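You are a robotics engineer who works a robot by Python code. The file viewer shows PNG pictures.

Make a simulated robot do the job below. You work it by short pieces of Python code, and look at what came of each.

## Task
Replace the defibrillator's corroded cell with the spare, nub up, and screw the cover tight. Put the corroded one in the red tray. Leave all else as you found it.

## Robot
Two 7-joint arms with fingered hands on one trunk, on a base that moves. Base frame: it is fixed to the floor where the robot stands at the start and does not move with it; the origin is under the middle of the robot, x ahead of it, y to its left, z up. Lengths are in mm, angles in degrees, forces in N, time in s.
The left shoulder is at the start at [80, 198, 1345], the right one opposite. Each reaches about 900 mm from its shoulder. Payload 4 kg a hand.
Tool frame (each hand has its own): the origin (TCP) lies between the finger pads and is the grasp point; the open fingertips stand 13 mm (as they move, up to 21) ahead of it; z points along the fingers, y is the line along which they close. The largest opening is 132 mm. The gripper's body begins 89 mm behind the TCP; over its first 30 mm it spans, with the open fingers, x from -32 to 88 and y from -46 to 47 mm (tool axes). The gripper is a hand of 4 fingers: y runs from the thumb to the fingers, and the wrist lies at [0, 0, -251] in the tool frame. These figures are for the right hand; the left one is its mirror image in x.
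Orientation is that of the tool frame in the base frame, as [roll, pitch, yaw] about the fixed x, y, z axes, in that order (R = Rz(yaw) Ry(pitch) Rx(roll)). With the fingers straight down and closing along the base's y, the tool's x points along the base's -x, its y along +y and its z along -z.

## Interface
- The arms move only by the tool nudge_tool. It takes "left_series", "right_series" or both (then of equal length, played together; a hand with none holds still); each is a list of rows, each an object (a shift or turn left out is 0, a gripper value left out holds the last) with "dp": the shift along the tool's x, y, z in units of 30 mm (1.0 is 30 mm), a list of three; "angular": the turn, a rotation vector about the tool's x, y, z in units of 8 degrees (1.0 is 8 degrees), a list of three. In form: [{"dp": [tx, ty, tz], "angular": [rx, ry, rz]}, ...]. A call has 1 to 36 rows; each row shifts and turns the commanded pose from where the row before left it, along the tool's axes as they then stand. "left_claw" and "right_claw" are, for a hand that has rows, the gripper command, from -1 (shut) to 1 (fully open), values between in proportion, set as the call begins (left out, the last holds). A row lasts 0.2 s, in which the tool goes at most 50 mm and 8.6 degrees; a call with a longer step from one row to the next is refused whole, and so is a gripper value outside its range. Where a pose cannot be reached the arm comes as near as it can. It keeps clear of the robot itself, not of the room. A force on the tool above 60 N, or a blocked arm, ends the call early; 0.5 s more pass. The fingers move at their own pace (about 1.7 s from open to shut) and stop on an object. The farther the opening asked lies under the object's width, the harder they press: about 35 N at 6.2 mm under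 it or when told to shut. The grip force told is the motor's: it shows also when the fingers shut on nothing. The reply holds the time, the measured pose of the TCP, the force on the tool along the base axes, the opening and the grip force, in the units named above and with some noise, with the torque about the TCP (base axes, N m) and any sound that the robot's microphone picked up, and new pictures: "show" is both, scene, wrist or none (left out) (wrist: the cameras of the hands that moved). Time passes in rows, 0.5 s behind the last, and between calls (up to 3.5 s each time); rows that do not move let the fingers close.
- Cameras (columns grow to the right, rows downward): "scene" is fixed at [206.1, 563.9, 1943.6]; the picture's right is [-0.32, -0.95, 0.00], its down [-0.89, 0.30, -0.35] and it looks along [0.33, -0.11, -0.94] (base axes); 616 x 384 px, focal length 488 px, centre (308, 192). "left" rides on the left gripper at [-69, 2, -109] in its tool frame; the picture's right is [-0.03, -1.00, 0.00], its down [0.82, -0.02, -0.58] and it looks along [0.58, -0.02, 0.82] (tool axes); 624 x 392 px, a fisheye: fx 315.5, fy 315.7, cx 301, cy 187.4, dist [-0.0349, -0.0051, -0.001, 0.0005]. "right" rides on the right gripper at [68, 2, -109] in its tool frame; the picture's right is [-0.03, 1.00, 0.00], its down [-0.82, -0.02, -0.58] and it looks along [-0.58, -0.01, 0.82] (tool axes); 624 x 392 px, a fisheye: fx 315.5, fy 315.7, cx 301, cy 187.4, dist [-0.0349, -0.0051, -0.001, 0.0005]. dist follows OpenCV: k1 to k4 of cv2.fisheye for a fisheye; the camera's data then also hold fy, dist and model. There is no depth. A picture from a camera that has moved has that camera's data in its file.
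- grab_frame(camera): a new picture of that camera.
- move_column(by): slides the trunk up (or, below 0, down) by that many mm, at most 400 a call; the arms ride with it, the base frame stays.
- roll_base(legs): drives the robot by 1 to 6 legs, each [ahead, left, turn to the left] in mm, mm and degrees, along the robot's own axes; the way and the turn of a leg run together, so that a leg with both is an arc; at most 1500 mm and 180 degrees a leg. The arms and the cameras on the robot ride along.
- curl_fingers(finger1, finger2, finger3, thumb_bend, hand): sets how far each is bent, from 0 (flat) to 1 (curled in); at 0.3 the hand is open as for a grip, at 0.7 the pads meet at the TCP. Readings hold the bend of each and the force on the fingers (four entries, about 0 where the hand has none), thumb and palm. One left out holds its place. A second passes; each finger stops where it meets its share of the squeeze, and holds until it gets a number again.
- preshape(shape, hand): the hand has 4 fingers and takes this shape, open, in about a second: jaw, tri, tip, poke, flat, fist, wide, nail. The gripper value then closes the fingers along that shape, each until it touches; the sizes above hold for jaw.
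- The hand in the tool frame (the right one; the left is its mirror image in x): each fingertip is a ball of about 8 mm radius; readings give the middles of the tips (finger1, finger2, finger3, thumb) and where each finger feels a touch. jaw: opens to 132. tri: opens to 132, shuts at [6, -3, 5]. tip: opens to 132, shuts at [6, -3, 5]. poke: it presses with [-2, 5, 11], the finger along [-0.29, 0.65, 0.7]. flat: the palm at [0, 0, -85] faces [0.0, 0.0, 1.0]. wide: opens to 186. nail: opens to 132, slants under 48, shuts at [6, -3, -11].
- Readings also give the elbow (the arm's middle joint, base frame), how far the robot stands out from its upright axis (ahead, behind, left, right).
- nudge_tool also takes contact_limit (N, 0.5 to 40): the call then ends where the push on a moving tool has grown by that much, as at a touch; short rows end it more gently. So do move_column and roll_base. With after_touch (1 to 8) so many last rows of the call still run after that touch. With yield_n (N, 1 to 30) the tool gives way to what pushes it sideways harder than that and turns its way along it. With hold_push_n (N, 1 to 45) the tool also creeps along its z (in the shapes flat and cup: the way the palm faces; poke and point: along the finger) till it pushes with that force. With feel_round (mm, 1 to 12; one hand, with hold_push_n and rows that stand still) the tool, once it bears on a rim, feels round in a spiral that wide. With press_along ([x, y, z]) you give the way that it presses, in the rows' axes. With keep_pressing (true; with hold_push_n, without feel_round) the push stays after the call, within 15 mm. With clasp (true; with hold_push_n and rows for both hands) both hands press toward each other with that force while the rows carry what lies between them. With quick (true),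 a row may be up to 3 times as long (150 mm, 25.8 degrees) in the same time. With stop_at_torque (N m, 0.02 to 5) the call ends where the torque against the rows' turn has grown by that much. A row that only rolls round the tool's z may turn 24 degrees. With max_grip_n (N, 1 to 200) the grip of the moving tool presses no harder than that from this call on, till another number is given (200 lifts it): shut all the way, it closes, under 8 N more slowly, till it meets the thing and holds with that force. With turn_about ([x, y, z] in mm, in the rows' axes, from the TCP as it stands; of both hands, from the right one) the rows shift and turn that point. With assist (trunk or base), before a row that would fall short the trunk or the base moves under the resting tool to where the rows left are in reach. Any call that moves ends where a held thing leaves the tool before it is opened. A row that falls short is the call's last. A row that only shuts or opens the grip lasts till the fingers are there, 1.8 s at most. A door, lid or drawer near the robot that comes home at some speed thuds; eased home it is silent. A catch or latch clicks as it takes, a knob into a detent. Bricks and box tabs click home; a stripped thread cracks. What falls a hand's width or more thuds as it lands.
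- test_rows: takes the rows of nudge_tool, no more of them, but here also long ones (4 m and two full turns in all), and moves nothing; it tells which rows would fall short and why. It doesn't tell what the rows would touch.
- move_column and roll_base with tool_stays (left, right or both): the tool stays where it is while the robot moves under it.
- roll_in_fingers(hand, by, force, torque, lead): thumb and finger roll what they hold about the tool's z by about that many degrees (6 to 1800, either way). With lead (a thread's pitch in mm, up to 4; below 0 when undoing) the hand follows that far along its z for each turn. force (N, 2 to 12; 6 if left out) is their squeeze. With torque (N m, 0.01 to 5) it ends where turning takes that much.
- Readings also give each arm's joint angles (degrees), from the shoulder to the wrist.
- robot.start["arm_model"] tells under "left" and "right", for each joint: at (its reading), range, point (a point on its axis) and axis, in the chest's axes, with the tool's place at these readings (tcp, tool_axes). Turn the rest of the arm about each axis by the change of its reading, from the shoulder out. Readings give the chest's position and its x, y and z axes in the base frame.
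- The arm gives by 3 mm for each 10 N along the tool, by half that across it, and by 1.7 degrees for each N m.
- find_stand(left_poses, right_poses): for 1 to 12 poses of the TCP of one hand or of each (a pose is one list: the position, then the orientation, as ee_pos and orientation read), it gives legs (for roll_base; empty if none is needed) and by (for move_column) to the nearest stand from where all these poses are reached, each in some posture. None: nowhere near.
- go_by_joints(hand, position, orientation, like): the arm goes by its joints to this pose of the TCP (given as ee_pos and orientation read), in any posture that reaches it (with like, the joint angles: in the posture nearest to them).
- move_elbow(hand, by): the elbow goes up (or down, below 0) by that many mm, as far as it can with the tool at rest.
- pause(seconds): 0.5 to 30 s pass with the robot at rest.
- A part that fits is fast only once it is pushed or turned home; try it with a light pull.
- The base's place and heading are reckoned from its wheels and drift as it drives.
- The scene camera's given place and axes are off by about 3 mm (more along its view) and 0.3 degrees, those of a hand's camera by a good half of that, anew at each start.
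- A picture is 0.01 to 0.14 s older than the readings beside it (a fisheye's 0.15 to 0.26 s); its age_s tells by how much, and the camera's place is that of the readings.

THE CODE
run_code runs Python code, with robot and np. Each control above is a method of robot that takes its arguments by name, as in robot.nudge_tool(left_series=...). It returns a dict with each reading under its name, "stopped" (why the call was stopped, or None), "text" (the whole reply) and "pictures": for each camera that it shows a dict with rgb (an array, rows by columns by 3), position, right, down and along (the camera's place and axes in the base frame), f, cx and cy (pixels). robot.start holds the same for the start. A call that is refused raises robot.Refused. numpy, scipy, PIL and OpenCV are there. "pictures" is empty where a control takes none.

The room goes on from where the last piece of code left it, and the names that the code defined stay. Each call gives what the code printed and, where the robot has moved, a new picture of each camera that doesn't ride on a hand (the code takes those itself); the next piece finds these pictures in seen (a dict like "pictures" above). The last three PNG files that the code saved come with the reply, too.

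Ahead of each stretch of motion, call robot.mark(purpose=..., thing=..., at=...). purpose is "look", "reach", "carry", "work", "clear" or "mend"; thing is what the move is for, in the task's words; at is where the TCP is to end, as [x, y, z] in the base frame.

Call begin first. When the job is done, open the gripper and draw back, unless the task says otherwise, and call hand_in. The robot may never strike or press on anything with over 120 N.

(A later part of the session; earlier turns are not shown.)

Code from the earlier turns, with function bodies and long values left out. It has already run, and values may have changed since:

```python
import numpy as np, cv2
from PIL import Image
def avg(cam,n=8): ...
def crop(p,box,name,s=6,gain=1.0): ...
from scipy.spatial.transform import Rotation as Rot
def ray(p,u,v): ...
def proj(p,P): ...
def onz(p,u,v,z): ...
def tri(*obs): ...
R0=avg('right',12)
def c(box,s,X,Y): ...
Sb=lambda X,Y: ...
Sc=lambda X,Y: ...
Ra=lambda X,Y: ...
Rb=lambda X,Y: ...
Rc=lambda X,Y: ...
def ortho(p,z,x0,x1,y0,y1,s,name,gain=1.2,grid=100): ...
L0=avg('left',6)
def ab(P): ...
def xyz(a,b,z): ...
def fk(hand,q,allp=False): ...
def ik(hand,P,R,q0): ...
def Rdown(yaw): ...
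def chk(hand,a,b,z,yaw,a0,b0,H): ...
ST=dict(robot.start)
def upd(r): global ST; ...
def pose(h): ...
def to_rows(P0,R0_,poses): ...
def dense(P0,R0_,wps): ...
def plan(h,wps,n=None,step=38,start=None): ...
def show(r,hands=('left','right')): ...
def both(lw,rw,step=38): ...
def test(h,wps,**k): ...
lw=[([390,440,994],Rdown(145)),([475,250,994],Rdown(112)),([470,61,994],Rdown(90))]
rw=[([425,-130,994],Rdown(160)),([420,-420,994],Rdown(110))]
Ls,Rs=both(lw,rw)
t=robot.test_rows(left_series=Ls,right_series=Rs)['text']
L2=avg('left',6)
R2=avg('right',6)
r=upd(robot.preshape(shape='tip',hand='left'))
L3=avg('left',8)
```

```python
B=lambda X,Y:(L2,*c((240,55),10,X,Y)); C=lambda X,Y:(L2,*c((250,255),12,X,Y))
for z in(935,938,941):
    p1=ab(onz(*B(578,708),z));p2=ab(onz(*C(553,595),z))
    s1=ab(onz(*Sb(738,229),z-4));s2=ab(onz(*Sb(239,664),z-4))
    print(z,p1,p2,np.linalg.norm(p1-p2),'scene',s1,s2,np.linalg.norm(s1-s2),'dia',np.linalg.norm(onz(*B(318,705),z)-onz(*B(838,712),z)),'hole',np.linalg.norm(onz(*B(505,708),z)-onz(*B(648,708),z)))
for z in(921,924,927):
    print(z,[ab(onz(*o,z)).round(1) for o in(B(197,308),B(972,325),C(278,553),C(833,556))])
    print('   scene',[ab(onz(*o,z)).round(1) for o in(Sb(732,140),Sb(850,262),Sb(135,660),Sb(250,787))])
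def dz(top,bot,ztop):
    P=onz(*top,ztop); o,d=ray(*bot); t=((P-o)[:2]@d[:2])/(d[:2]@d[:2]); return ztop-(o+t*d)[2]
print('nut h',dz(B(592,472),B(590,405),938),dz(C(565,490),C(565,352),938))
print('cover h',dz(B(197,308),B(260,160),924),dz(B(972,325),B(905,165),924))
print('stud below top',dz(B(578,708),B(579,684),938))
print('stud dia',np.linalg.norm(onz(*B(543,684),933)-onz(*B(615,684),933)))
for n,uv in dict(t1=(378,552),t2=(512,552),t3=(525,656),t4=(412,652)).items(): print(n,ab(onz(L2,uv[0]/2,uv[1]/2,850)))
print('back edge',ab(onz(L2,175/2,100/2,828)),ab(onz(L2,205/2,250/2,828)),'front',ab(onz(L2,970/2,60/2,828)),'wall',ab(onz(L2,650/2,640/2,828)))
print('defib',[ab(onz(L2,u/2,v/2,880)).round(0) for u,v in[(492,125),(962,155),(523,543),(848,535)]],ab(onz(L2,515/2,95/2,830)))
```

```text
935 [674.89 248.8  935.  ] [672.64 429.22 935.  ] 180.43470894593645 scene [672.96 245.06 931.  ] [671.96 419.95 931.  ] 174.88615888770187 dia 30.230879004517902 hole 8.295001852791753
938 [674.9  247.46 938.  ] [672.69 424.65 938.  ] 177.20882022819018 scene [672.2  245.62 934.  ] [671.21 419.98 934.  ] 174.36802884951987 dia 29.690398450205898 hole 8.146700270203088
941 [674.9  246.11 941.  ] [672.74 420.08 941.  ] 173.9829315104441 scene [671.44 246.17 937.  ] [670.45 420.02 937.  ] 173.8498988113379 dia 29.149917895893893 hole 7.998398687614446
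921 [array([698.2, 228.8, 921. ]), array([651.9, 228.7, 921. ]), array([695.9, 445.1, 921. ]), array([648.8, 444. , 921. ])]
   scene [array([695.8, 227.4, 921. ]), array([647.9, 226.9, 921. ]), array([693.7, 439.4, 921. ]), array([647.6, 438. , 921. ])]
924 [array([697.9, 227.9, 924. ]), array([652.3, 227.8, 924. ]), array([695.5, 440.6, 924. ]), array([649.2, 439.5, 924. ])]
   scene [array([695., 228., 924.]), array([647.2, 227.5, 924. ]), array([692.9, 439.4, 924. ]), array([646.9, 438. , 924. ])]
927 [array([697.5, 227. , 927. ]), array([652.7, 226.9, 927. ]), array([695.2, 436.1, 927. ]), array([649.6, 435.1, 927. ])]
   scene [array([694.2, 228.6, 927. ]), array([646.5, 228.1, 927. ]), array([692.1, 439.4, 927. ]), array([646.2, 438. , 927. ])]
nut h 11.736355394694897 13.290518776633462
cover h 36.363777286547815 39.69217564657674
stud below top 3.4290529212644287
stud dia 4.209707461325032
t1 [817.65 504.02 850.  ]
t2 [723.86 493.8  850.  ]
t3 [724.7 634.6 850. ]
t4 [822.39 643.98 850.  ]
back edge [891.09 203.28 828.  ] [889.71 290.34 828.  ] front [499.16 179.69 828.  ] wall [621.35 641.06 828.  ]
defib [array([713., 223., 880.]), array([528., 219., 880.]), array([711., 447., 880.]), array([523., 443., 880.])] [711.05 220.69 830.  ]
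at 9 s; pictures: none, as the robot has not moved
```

```python
fr=[robot.grab_frame(camera='left') for _ in range(3)]
print([f['pictures']['left']['position'] for f in fr], [k for k in fr[0].keys()])
YL=113.9
def W(a,b,z,yaw=None): return (xyz(a,b,z),None if yaw is None else Rdown(yaw))
def go(h,wps,n=None,step=38,still=0,claw=None,pr=True,**k):
    rows=plan(h,wps,n,step)+[{'dp':[0,0,0]}]*still
    kw={h+'_series':rows}
    if claw is not None: kw[h+'_claw']=float(claw)
    r=upd(robot.nudge_tool(**kw,**k))
    if pr: show(r,[h])
    return r
def cl(mm): return mm/66-1
robot.mark(purpose='reach',thing="cover's right thumb nut",at=list(xyz(677.9,252.5,939)))
r=go('left',[W(677.9,252.5,958,YL)],n=5,claw=cl(44))
L4=avg('left',6); crop(L4,(0,0,624,392),'a.png',2,1.5); crop(L4,(220,80,380,220),'b.png',8,2.2)
```

```text
[array([ 547.7,  431.3, 1101.6]), array([ 547.7,  431.3, 1101.6]), array([ 547.7,  431.3, 1101.6])] ['stopped', 'text', 'taken', 'pictures']
t 10.0 stopped: None
left pos [517.5, 504.2, 955.9] ab [677.4  251.31 955.9 ] ori [-179.9, 0.0, 114.0] F [0.5, 0.3, -0.4] M [0.0, 0.01, 0.03] open 57.8 grip 0.0 
   tips [[-18.5, 33.2, 4.7], [18.1, 32.9, 4.6], [17.7, -31.4, 5.5], [-18.4, -41.1, 5.7]] ff [0.1, 0.0, 0.0, 0.1, 0.0, 0.0] q [-18.1, -13.6, 67.9, 59.4, 117.8, 150.4, 136.1]
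left joints allow a turn about the tool's z of: [320.0, -40.0]
at 10 s; pictures: scene, a.png, b.png
```

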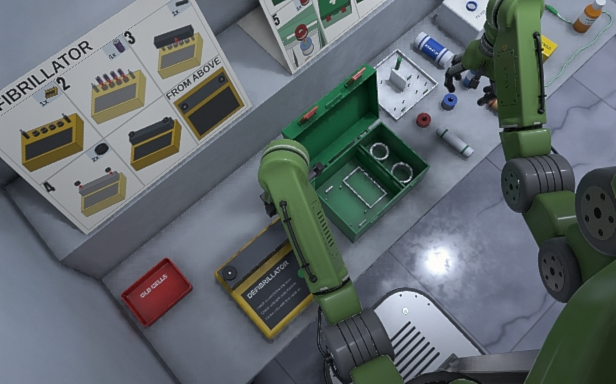

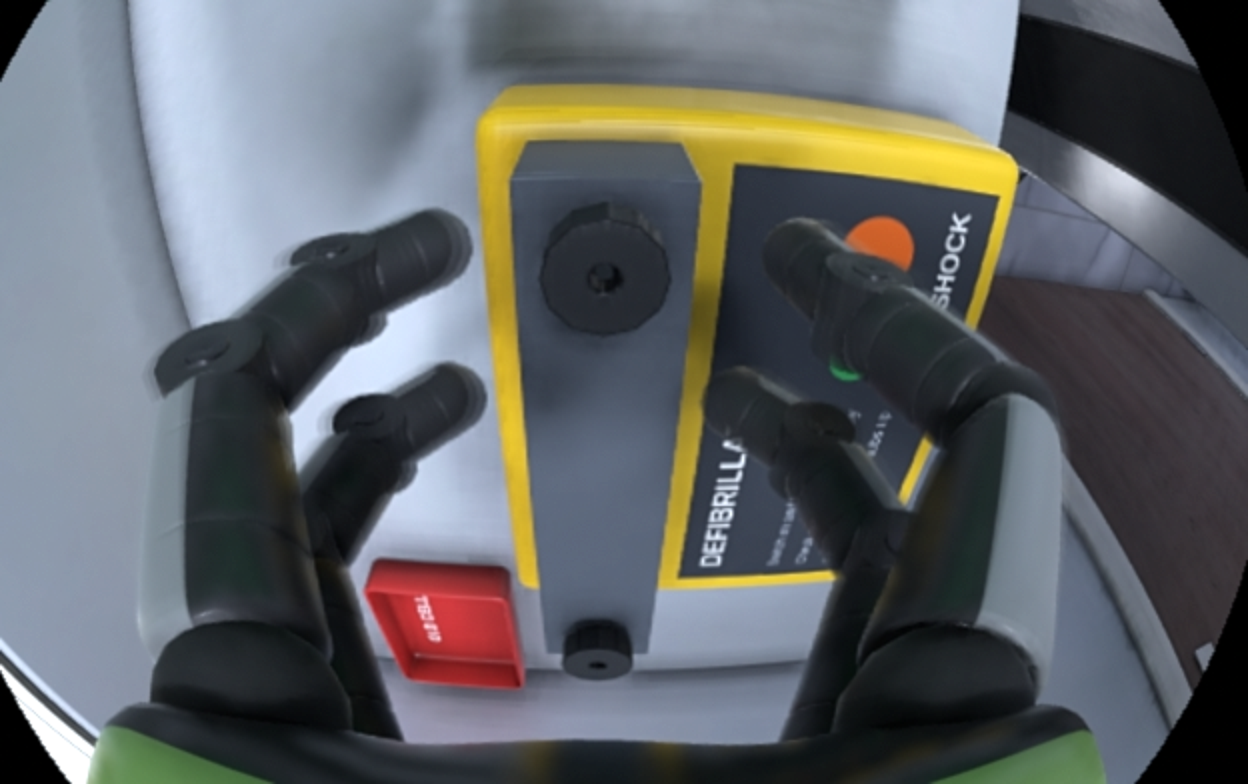

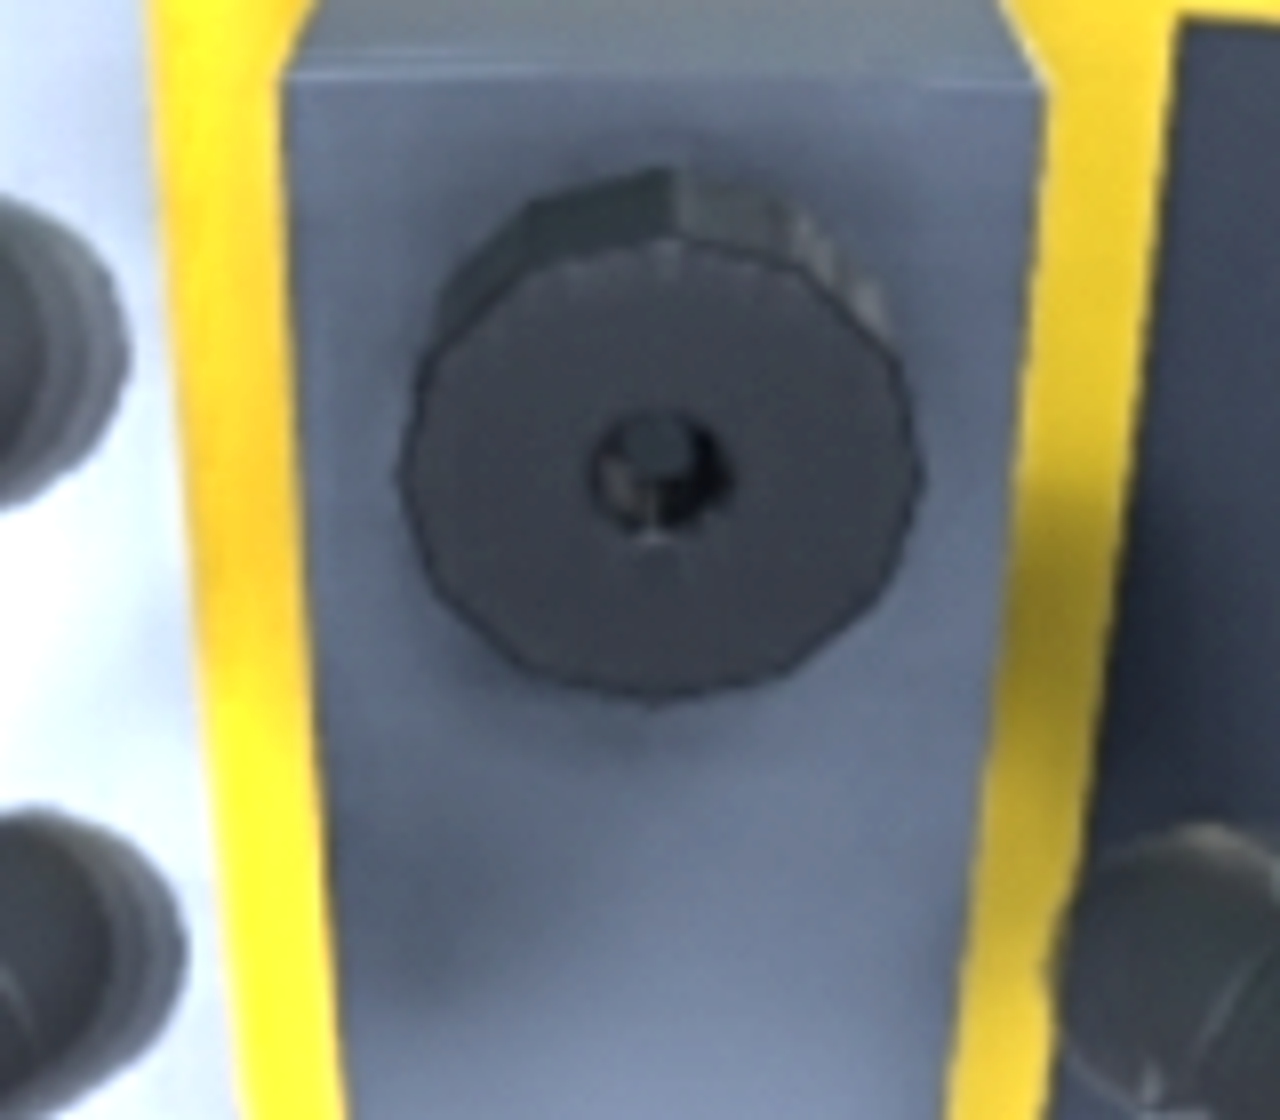

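```python
L4=avg('left',6); crop(L4,(0,0,624,392),'a.png',2,1.5); crop(L4,(220,80,380,220),'b.png',8,2.2)
print(L4['position'],ab(L4['position']))
def tool_of(p,h='left'):
    # tool pose from the camera's data
    return None
P,R=pose('left')
for t in([-18,30,5],[18,30,5],[18,-30,5],[-18,-30,5],[-18,-40,5],[0,0,5],[-18,0,5]): print(t,proj(L4,P+R@np.array(t,float))*2)
D=lambda X,Y:(L4,*c((220,80),8,X,Y))
print(tri(B(578,708),D(660,472)), ab(tri(B(578,708),D(660,472))[0]))
for z in(938,940,942): print(ab(onz(*D(660,472),z)),np.linalg.norm(onz(*D(393,472),z)-onz(*D(927,478),z)),ab(onz(L4,597.5/2,665/2,z)))
```

```text
[ 545.9  442.3 1065.7] [ 678.29  183.21 1065.7 ]
[-18, 30, 5] [448.98 244.03]
[18, 30, 5] [464.42 388.02]
[18, -30, 5] [724.07 393.51]
[-18, -30, 5] [746.62 250.83]
[-18, -40, 5] [793.06 253.83]
[0, 0, 5] [595.99 322.81]
[-18, 0, 5] [597.98 244.77]
(array([515.1, 504. , 927.9]), [0.2, 0.2]) [675.12 252.1  927.9 ]
[675.53 247.13 938.  ] 30.262898070280954 [673.14 422.7  938.  ]
[675.57 246.12 940.  ] 29.788929423917924 [673.22 418.95 940.  ]
[675.62 245.12 942.  ] 29.314960777554866 [673.3 415.2 942. ]
at 10 s; pictures: a.png, b.png
```

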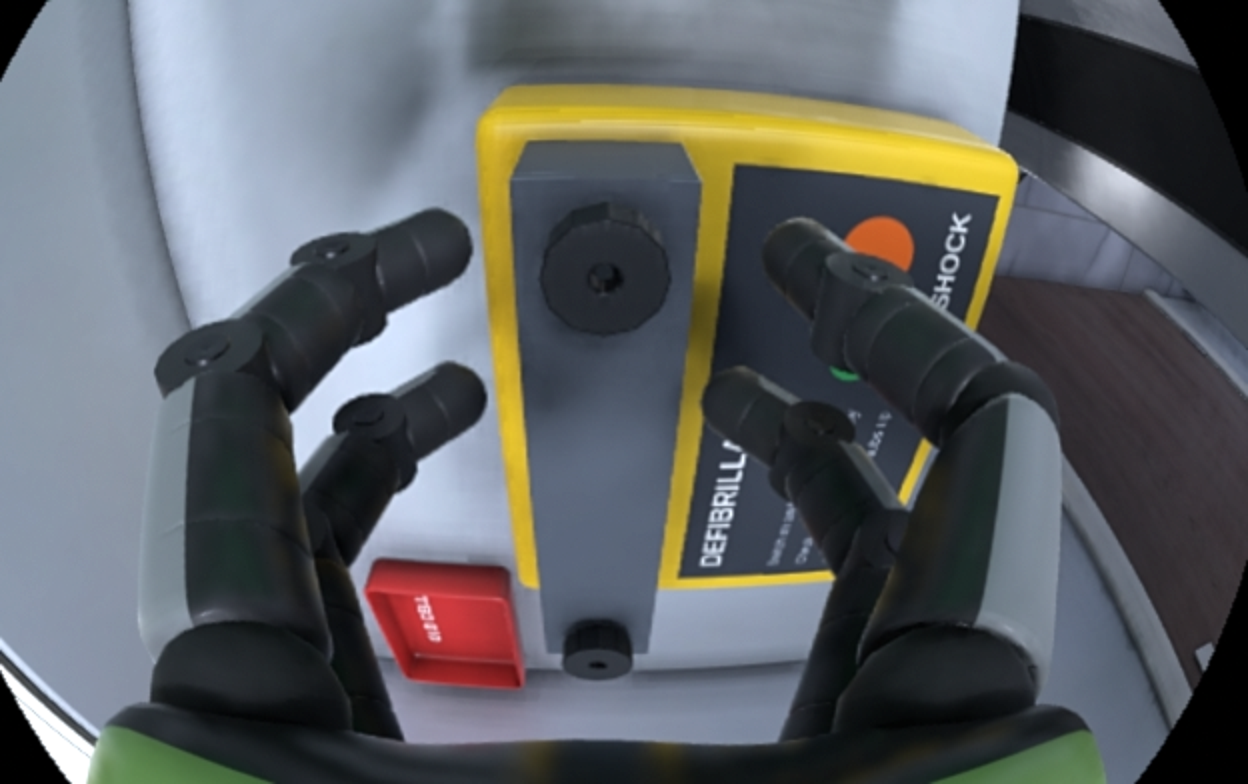

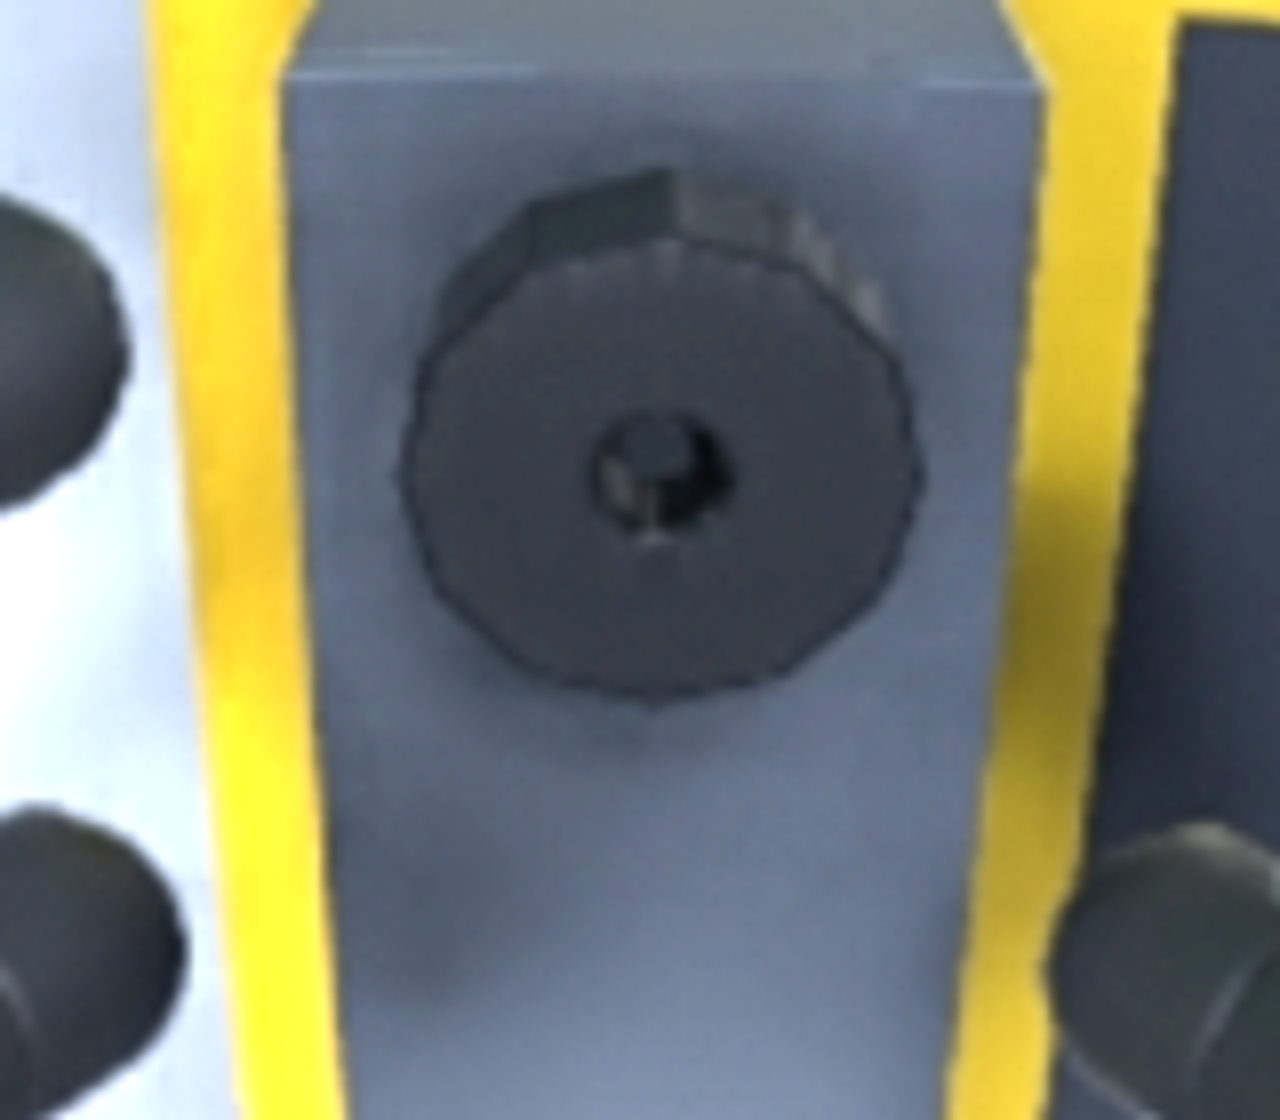

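```python
print(r['text']); print(ST['left_bend'],ST['right_bend'])
import inspect
print([m for m in dir(robot) if not m.startswith('_')])
```

```text
t: 10.0
left_ee_pos: [517.5, 504.2, 955.9]
left_orientation: [-179.9, 0.0, 114.0]
left_contact_force: [0.5, 0.3, -0.4]
left_moment: [0.0, 0.01, 0.03]
left_opening: 57.8
left_finger_force: 0.0
left_shape: tip
left_bend: [0.55, 0.55, 0.55, 0.5]
left_finger forces: [0.1, 0.0, 0.0, 0.1, 0.0, 0.0]
left_fingertips: [[-18.5, 33.2, 4.7], [18.1, 32.9, 4.6], [17.7, -31.4, 5.5], [-18.4, -41.1, 5.7]]
left_joint angles: [-18.1, -13.6, 67.9, 59.4, 117.8, 150.4, 136.1]
left_elbow: [221.8, 475.9, 1119.4]
right_ee_pos: [665.1, 35.4, 992.5]
right_orientation: [179.9, -0.1, 133.5]
right_contact_force: [0.3, 0.2, 0.7]
right_moment: [0.02, 0.0, 0.01]
right_opening: 52.1
right_finger_force: 0.0
right_shape: jaw
right_bend: [0.54, 0.54, 0.54, 0.54]
right_finger forces: [0.1, 0.0, 0.0, 0.0, 0.1, 0.0]
right_fingertips: [[17.9, 33.8, 4.8], [-18.6, 33.9, 4.4], [-18.2, -33.8, 4.4], [17.5, -33.6, 5.5]]
right_joint angles: [33.5, -14.9, 73.8, 59.2, 106.1, 163.7, 52.6]
right_elbow: [382.1, 81.7, 1135.4]
left joints allow a turn about the tool's z of: [320.0, -40.0]
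trunk travel left (down, up): [-758.0, 82.0]
robot x, y, heading: [113.8, 253.5, 23.9]
stands out: [540.0, 275.0, 282.0, 475.0]
chest position: [112.3, 249.3, 1352.4]
chest axes: [[0.9151, 0.4032, -0.0019], [-0.4032, 0.9151, 0.0008], [0.0021, 0.0, 1.0]]
[0.55, 0.55, 0.55, 0.5] [0.54, 0.54, 0.54, 0.54]
['Refused', 'start']
at 10 s; pictures: none, as the robot has not moved
```

```python
def roll_rows(h,deg,target=None,dz=0.0,maxstep=22):
    # rows that roll about tool z by deg (+ = clockwise from above) while the TCP goes straight to target (or rises by dz)
    n=int(np.ceil(abs(deg)/maxstep))+1
    w=np.ones(n); w[0]=w[-1]=.5; s=np.cumsum(w)/w.sum()
    P0,R0_=pose(h); rows=[]; prev=0
    D=np.zeros(3) if target is None else R0_.T@(np.array(target)-P0)
    D=D+np.array([0,0,-dz])
    for x in s:
        Rr=Rot.from_euler('z',deg*prev,degrees=True).as_matrix()
        rows.append({'dp':[float(v) for v in Rr.T@D*(x-prev)/30],'angular':[0.,0.,float(deg*(x-prev)/8)]}); prev=x
    return rows
def run(h,rows,claw=None,pr=True,**k):
    kw={h+'_series':rows}
    if claw is not None: kw[h+'_claw']=float(claw)
    r=upd(robot.nudge_tool(**kw,**k))
    if pr: show(r,[h])
    return r
STILL={'dp':[0,0,0]}
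NR=np.array([675.3,246.5]); NL=np.array([672.9,420.8])
robot.mark(purpose='reach',thing="cover's right thumb nut",at=list(xyz(*NR,940)))
r=upd(robot.preshape(shape='jaw',hand='left'))
rows=roll_rows('left',300,xyz(*NR,956))
print(robot.test_rows(left_series=rows)['text'].split('\n')[0])
r=run('left',rows,claw=cl(30))
L5=avg('left',4); crop(L5,(0,0,624,392),'a.png',2,1.5)
```

```text
every row is in reach
t 14.7 stopped: None
left pos [516.8, 501.9, 956.3] ab [675.83 249.49 956.3 ] ori [179.8, -0.3, 173.9] F [0.1, -0.1, -0.1] M [-0.03, -0.02, -0.04] open 29.4 grip 0.1 
   tips [[-18.8, 23.6, 5.2], [18.4, 22.9, 5.4], [17.5, -21.6, 5.0], [-18.4, -22.7, 4.9]] ff [0.0, 0.0, 0.0, 0.0, 0.0, 0.1] q [-18.7, -22.6, 96.3, 29.0, 133.6, 128.8, -147.6]
left joints allow a turn about the tool's z of: [20.0, -340.0]
at 15 s; pictures: scene, a.png
```

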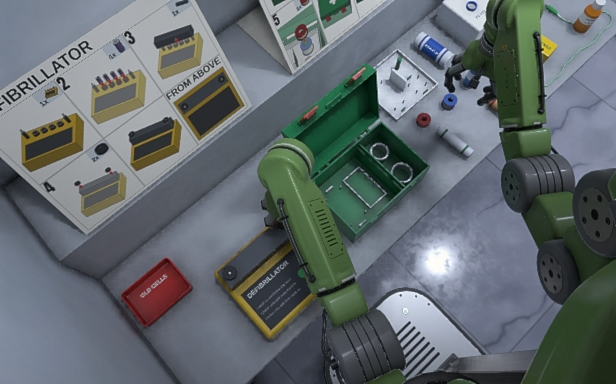

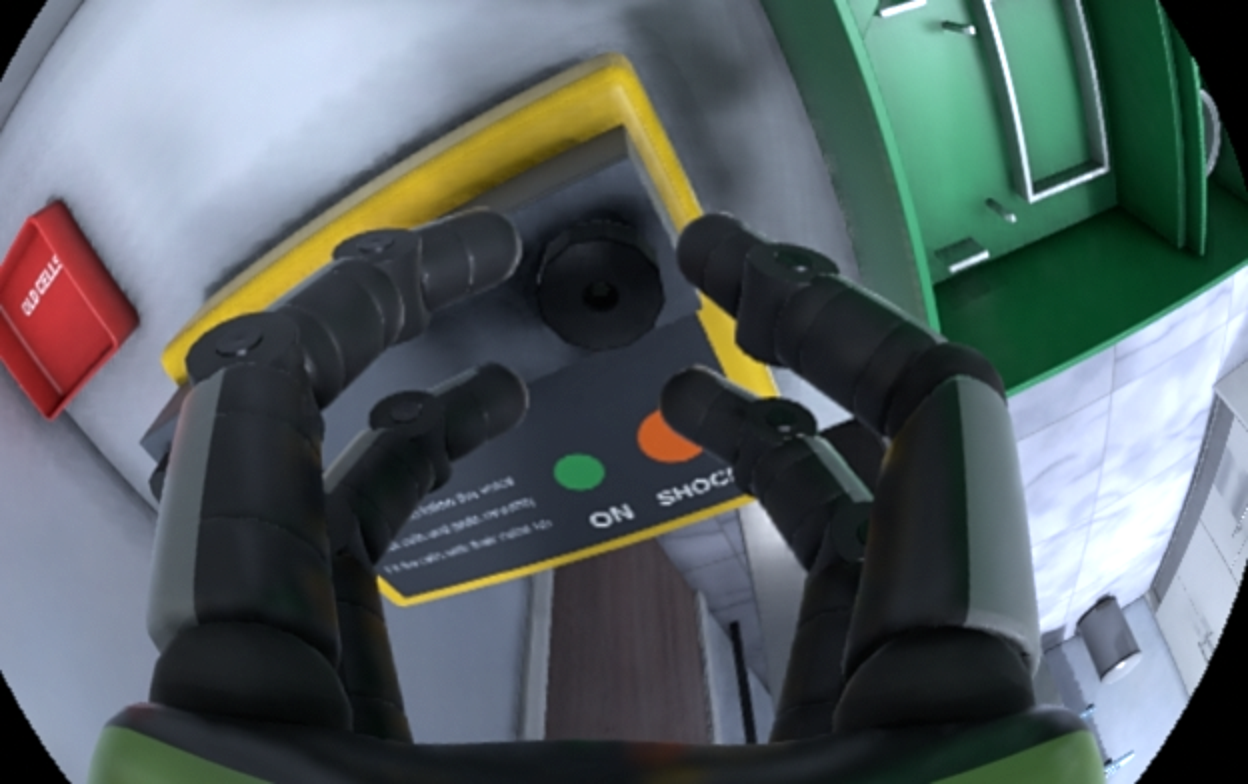

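```python
L5=avg('left',10); crop(L5,(250,95,350,195),'b.png',10,3.5)
print(ab(L5['position']))
# camera mount (tool frame), from the start data
def mount(p,h):
    P=np.array(robot.start[h+'_ee_pos']); R=Rot.from_euler('xyz',robot.start[h+'_orientation'],degrees=True).as_matrix()
    C=np.array([p['right'],p['down'],p['along']]).T
    return R.T@(p['position']-P),R.T@C
MT={'left':mount(L0,'left'),'right':mount(R0,'right')}
print(MT)
P,R=pose('left'); print(R.T@(L5['position']-P),R.T@np.array([L5['right'],L5['down'],L5['along']]).T)
```

```text
[ 735.37  214.79 1065.7 ]
{'left': (array([ -69.11,    1.3 , -107.72]), array([[-0.02,  0.82,  0.58],
       [-1.  , -0.02, -0.01],
       [ 0.  , -0.58,  0.82]])), 'right': (array([  68.4 ,    1.41, -108.6 ]), array([[-0.02, -0.82, -0.58],
       [ 1.  , -0.02, -0.01],
       [-0.  , -0.58,  0.82]]))}
[ -68.35    0.11 -109.76] [[-0.02  0.82  0.57]
 [-1.   -0.02 -0.02]
 [-0.   -0.57  0.82]]
at 15 s; pictures: b.png
```

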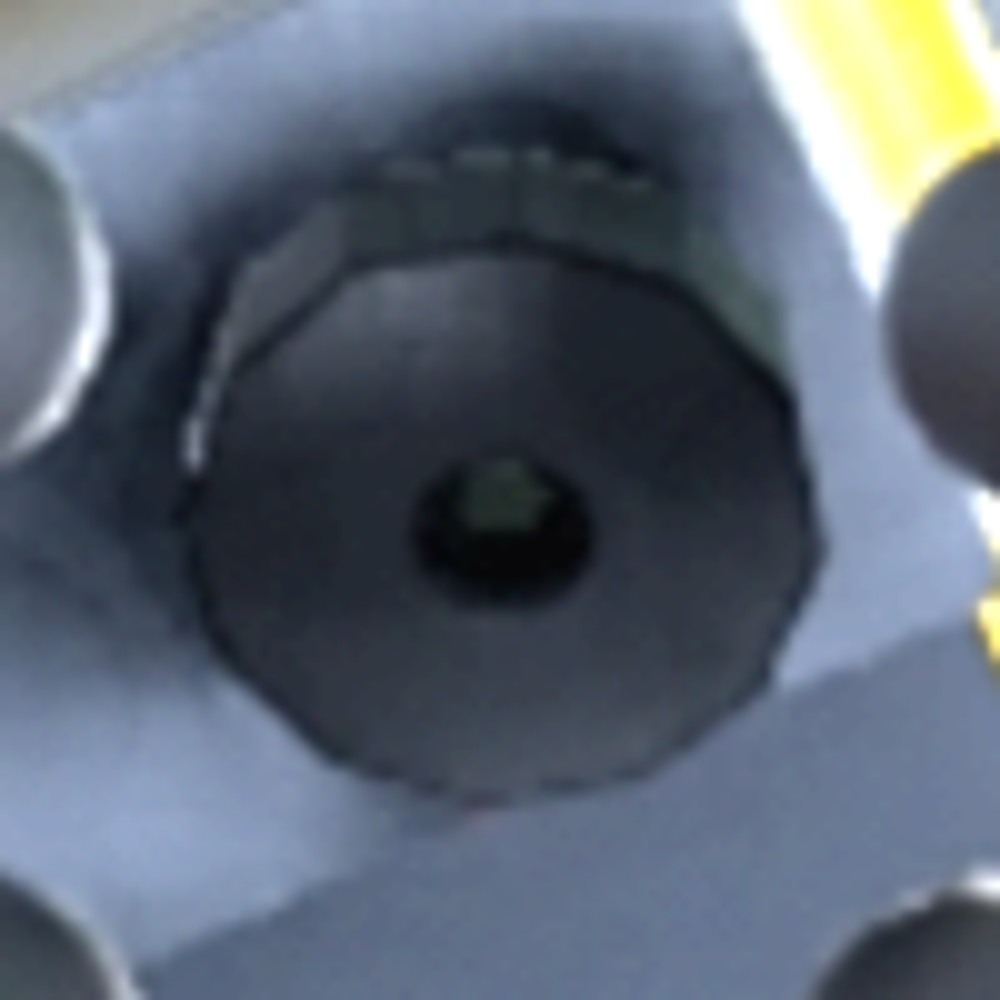

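```python
def camT(h,p):
    C=MT[h][1]; pos=np.array([-69,1.7,-109.]) if h=='left' else np.array([68.3,1.7,-109.])
    q=dict(p); q.update(position=pos,right=C[:,0],down=C[:,1],along=C[:,2]); return q
E=lambda X,Y:(L5,*c((250,95),10,X,Y))
P,e=tri(B(578,708),D(660,472),E(504,533)); print(ab(P),e)
P,e=tri(D(660,472),E(504,533)); print(ab(P),e)
T5=camT('left',L5)
for z in(15,17,19):
    print(z,onz(T5,*E(504,533)[1:],z),np.linalg.norm(onz(T5,*E(182,522)[1:],z)-onz(T5,*E(828,545)[1:],z)))
T4=camT('left',L4)
for z in(15,17,19): print(z,onz(T4,*D(660,472)[1:],z),np.linalg.norm(onz(T4,*D(393,472)[1:],z)-onz(T4,*D(927,478)[1:],z)))
T2=camT('left',L2)
for z in(52,54,56): print(z,onz(T2,*B(578,708)[1:],z),np.linalg.norm(onz(T2,*B(318,705)[1:],z)-onz(T2,*B(838,712)[1:],z)))
im=cv2.resize(np.clip(L5['rgb']*2.,0,255).astype(np.uint8),None,fx=4,fy=4,interpolation=cv2.INTER_CUBIC)
for t in([-18,23,5],[18,23,5],[18,-23,5],[-18,-23,5]):
    uv=proj(T5,t)*4; d=np.linalg.norm(np.array(t)-T5['position']); cv2.circle(im,tuple(int(x) for x in uv),int(4*315*8/d),(255,255,0),1)
Image.fromarray(im[300:1000,700:1700]).save('a.png')
```

```text
[675.05 247.97 937.1 ] [0.2, 0.5, 0.5]
[675.32 247.85 937.5 ] [0.5, 0.5]
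15 [-2.7   0.44 15.  ] 28.867132292249924
17 [-1.63  0.42 17.  ] 29.332731200189436
19 [-0.56  0.4  19.  ] 29.79833010812895
15 [-7.35 -0.37 15.  ] 29.34705974794427
17 [-6.36 -0.41 17.  ] 29.820399421298205
19 [-5.36 -0.44 19.  ] 30.293739094652153
52 [ 2.85  1.83 52.  ] 28.98702107409339
54 [ 3.74  1.83 54.  ] 29.34710829240511
56 [ 4.63  1.84 56.  ] 29.70719551071683
at 15 s; pictures: a.png
```

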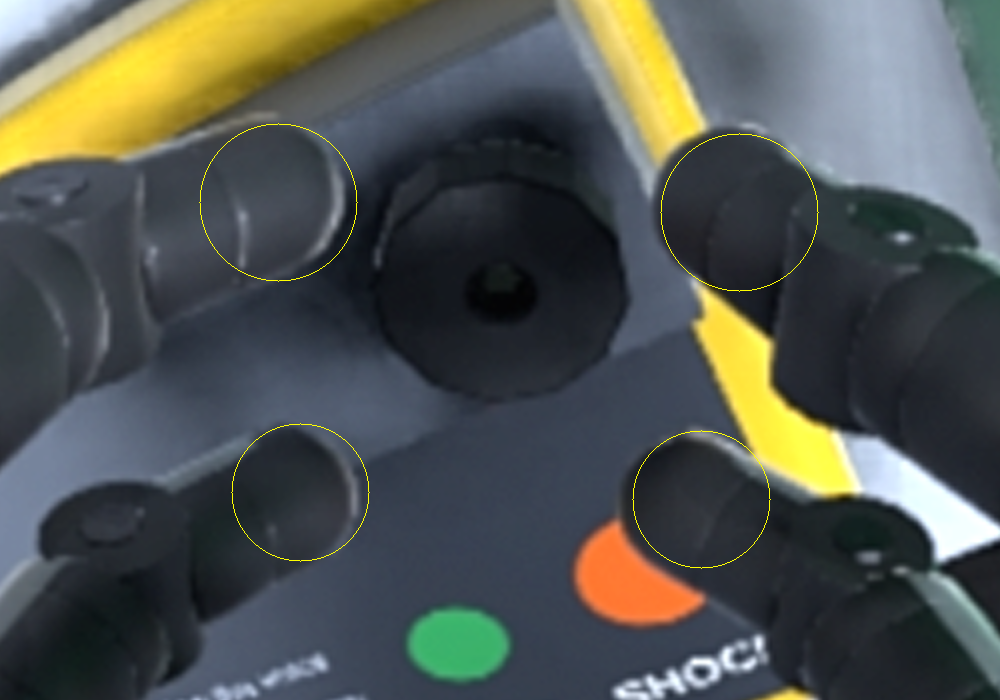

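```python
MT['left']=(np.array([-69,0.7,-109.]),MT['left'][1]); MT['right']=(np.array([68.3,1.7,-109.]),MT['right'][1])
def camT(h,p):
    pos,C=MT[h]; q=dict(p); q.update(position=pos,right=C[:,0],down=C[:,1],along=C[:,2]); return q
T5=camT('left',L5)
print('nut height',-dz((T5,*E(515,240)[1:]),(T5,*E(515,150)[1:]),18.5))
def tmove(d,n=3):
    w=np.ones(n)
    if n>=3: w[0]=w[-1]=.6
    return [{'dp':[float(v) for v in np.array(d)*x/w.sum()/30]} for x in w]
r=run('left',tmove([-0.5,-0.5,17.3],3),contact_limit=4)
if not r['stopped']:
    r=run('left',[STILL],claw=-1,max_grip_n=20); print(r['text'])
L6=avg('left',4); crop(L6,(200,80,400,240),'a.png',6,2.5)
```

```text
nut height 10.984228223926976
t 15.9 stopped: None
left pos [517.5, 499.7, 938.9] ab [675.58 247.19 938.9 ] ori [179.8, -0.2, 174.0] F [-1.2, 0.2, 0.2] M [0.02, 0.01, 0.03] open 29.4 grip 0.0 
   tips [[-18.8, 23.6, 5.2], [18.4, 22.9, 5.4], [17.5, -21.6, 5.0], [-18.4, -22.7, 4.9]] ff [0.1, 0.0, 0.0, 0.0, 0.0, 0.0] q [-18.8, -22.1, 92.8, 31.1, 134.6, 127.3, -146.2]
left joints allow a turn about the tool's z of: [20.0, -340.0]
t 17.4 stopped: None
left pos [517.4, 499.5, 938.8] ab [675.4  247.05 938.8 ] ori [179.8, -0.2, 174.0] F [-0.7, 1.2, -1.4] M [0.0, -0.01, 0.01] open 0.5 grip 17.5 
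   tips [[-18.4, 6.5, 4.6], [17.7, 11.5, 4.3], [17.7, -11.9, 4.9], [-19.1, -5.2, 4.8]] ff [2.6, 5.4, 5.9, 0.1, 2.2, 0.1] q [-18.8, -21.6, 89.8, 34.9, 133.1, 129.6, -147.7]
left joints allow a turn about the tool's z of: [20.0, -340.0]
t: 17.4
left_ee_pos: [517.4, 499.5, 938.8]
left_orientation: [179.8, -0.2, 174.0]
left_contact_force: [-0.7, 1.2, -1.4]
left_mean force: [-0.03, -0.27, 0.11]
left_moment: [0.0, -0.01, 0.01]
left_opening: 0.5
left_finger_force: 17.5
left_shape: jaw
left_bend: [0.71, 0.68, 0.68, 0.7]
left_finger forces: [2.6, 5.4, 5.9, 0.1, 2.2, 0.1]
left_fingertips: [[-18.4, 6.5, 4.6], [17.7, 11.5, 4.3], [17.7, -11.9, 4.9], [-19.1, -5.2, 4.8]]
left_touch: [[-11.4, 4.0, 5.1], [14.4, 8.0, 4.7], [15.0, -8.9, 5.0], [-12.0, -3.6, 4.8]]
left_joint angles: [-18.8, -21.6, 89.8, 34.9, 133.1, 129.6, -147.7]
left_elbow: [212.6, 474.3, 1156.4]
right_ee_pos: [665.1, 35.4, 992.4]
right_orientation: [179.9, -0.1, 133.5]
right_contact_force: [-0.2, -0.4, 0.6]
right_mean force: [-0.32, 0.08, -0.01]
right_moment: [0.0, -0.01, 0.0]
right_opening: 52.1
right_finger_force: 0.1
right_shape: jaw
right_bend: [0.54, 0.54, 0.54, 0.54]
right_finger forces: [0.0, 0.1, 0.0, 0.1, 0.0, 0.0]
right_fingertips: [[17.9, 33.8, 4.8], [-18.6, 33.9, 4.4], [-18.2, -33.8, 4.4], [17.5, -33.6, 5.5]]
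right_joint angles: [33.5, -15.8, 77.7, 56.3, 105.9, 164.0, 52.4]
right_elbow: [382.1, 81.7, 1135.4]
left joints allow a turn about the tool's z of: [20.0, -340.0]
trunk travel left (down, up): [-754.0, 86.0]
robot x, y, heading: [113.8, 253.4, 23.9]
stands out: [561.0, 275.0, 285.0, 475.0]
chest position: [114.3, 249.0, 1342.0]
chest axes: [[0.9151, 0.4032, -0.0018], [-0.4032, 0.9151, 0.0009], [0.002, -0.0001, 1.0]]
at 17 s; pictures: scene, a.png
```

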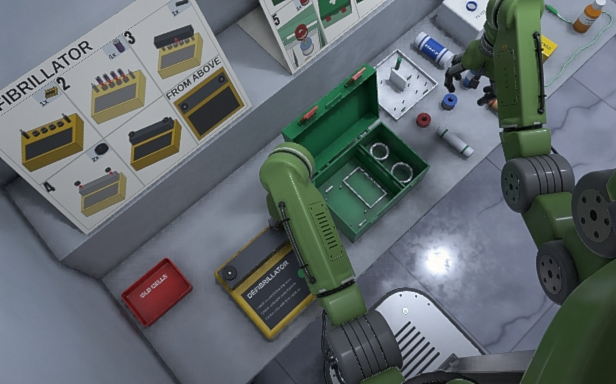

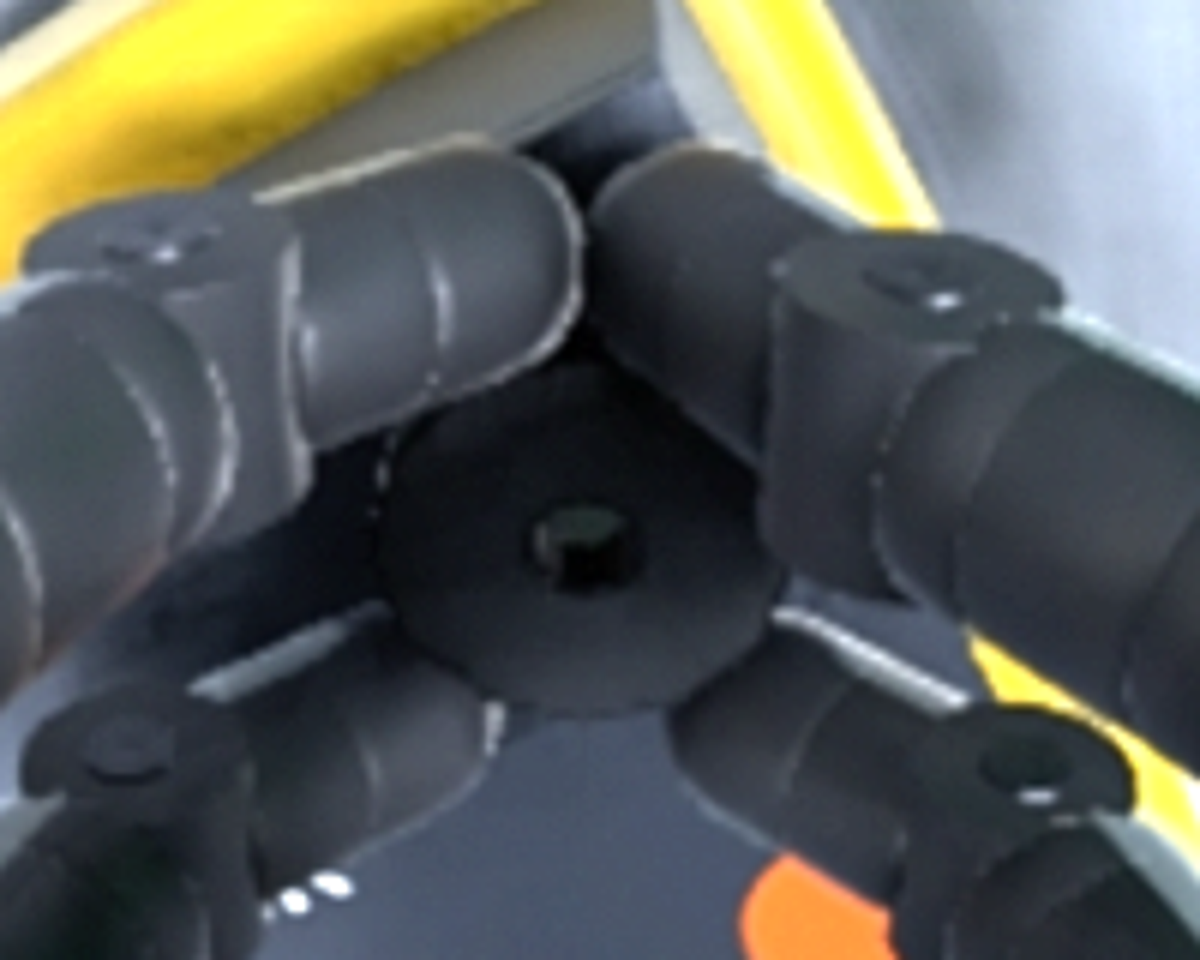

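```python
T6=camT('left',L6)
for z in(0,1.2,3): print(onz(T6,200+588/6,80+548/6,z),np.linalg.norm(onz(T6,200+372/6,80+535/6,z)-onz(T6,200+785/6,80+572/6,z)))
robot.mark(purpose='work',thing="cover's right thumb nut",at=list(xyz(*NR,940)))
rows=[{'dp':[1.1/30,0,0]},STILL,{'angular':[0,0,-5/8]},{'angular':[0,0,-10/8]},{'angular':[0,0,-15/8]},{'angular':[0,0,-15/8]}]
r=run('left',rows,claw=-1,max_grip_n=32,stop_at_torque=1.0); print(r['left_touch'] if 'left_touch' in r else None)
L7=avg('left',6); crop(L7,(200,80,400,240),'a.png',6,3)
```

```text
[-0.03  0.34  0.  ] 28.453764865252023
[0.73 0.33 1.2 ] 28.767017322484158
[1.87 0.33 3.  ] 29.236896008332355
t 19.1 stopped: None
left pos [514.3, 501.5, 937.1] ab [673.38 250.13 937.1 ] ori [179.8, 0.2, -141.0] F [-2.9, 1.8, 0.6] M [0.15, -0.09, 0.0] open 0.2 grip 32.4 
   tips [[-18.0, 4.3, 3.2], [17.7, 5.8, 3.4], [18.4, -8.3, 3.6], [-20.0, -2.5, 3.5]] ff [0.0, 31.8, 35.0, 0.1, 0.0, 0.0] q [-18.7, -20.6, 83.2, 43.7, 129.5, 134.7, -106.3]
left joints allow a turn about the tool's z of: [70.0, -300.0]
[None, [14.5, 4.6, 8.7], [13.8, -6.3, 6.9], None]
at 19 s; pictures: scene, a.png
```

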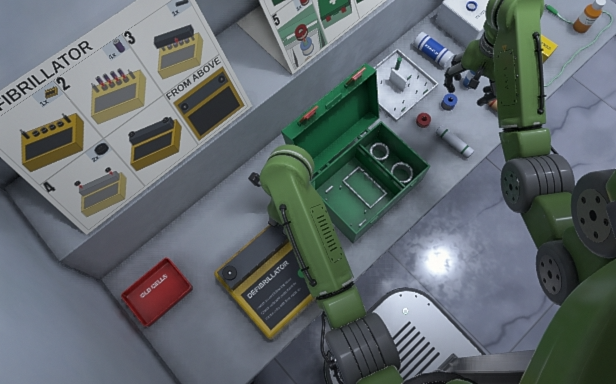

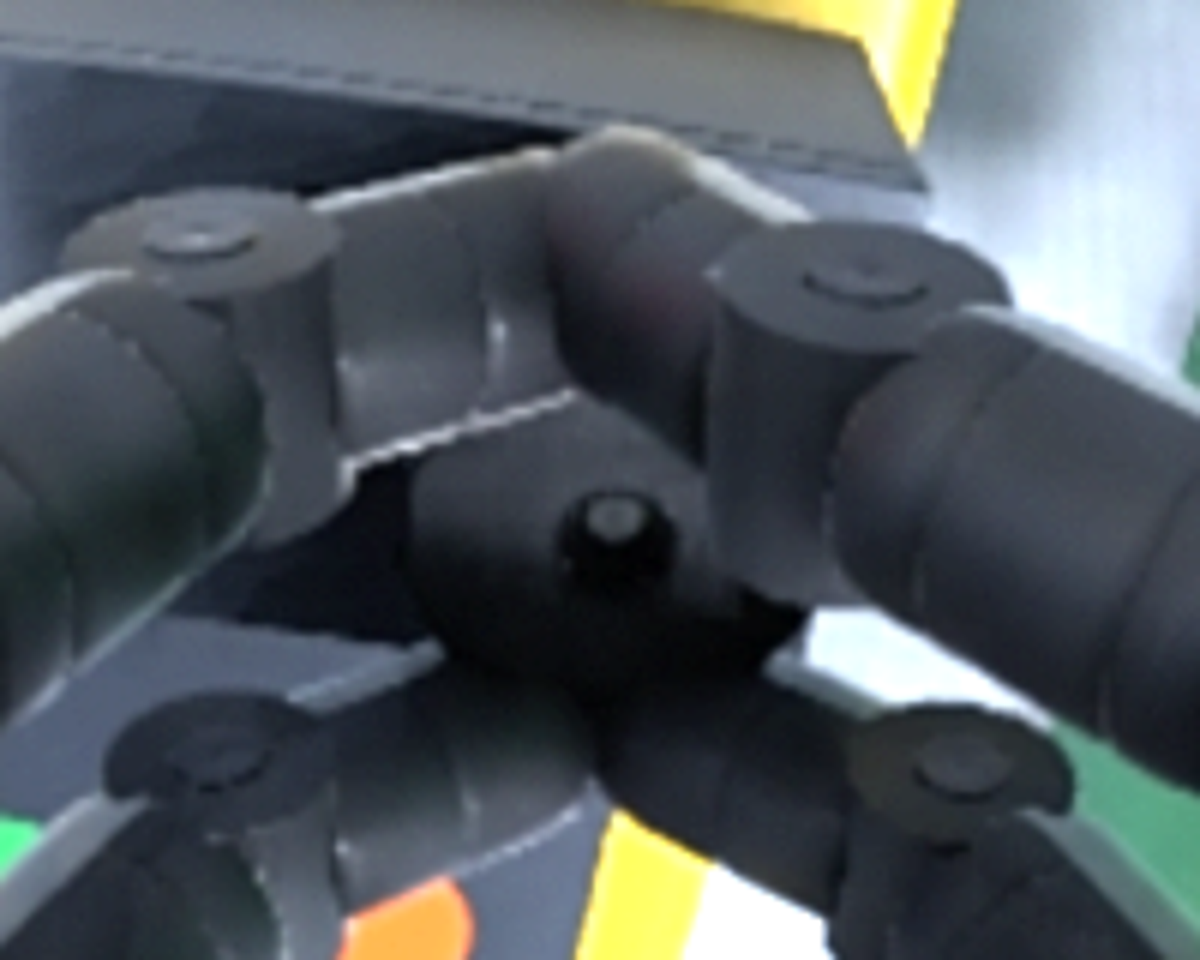

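```python
robot.mark(purpose='mend',thing="cover's right thumb nut",at=list(xyz(657,242,939)))
r=run('left',[STILL],claw=cl(42))
L8=avg('left',8); crop(L8,(200,80,400,240),'a.png',6,3); crop(L8,(0,0,624,392),'b.png',2,1.5)
```

```text
t 20.5 stopped: None
left pos [516.5, 500.9, 940.5] ab [675.15 248.69 940.5 ] ori [-179.9, -0.1, -141.2] F [-0.2, 1.0, 0.0] M [-0.02, -0.02, 0.02] open 41.8 grip 0.0 
   tips [[-18.6, 29.0, 5.9], [18.4, 29.0, 5.5], [17.8, -28.7, 3.8], [-18.9, -28.6, 5.4]] ff [0.0, 0.0, 0.0, 0.1, 0.0, 0.1] q [-18.7, -20.0, 83.4, 43.1, 129.5, 135.2, -106.7]
left joints allow a turn about the tool's z of: [70.0, -300.0]
at 20 s; pictures: scene, a.png, b.png
```

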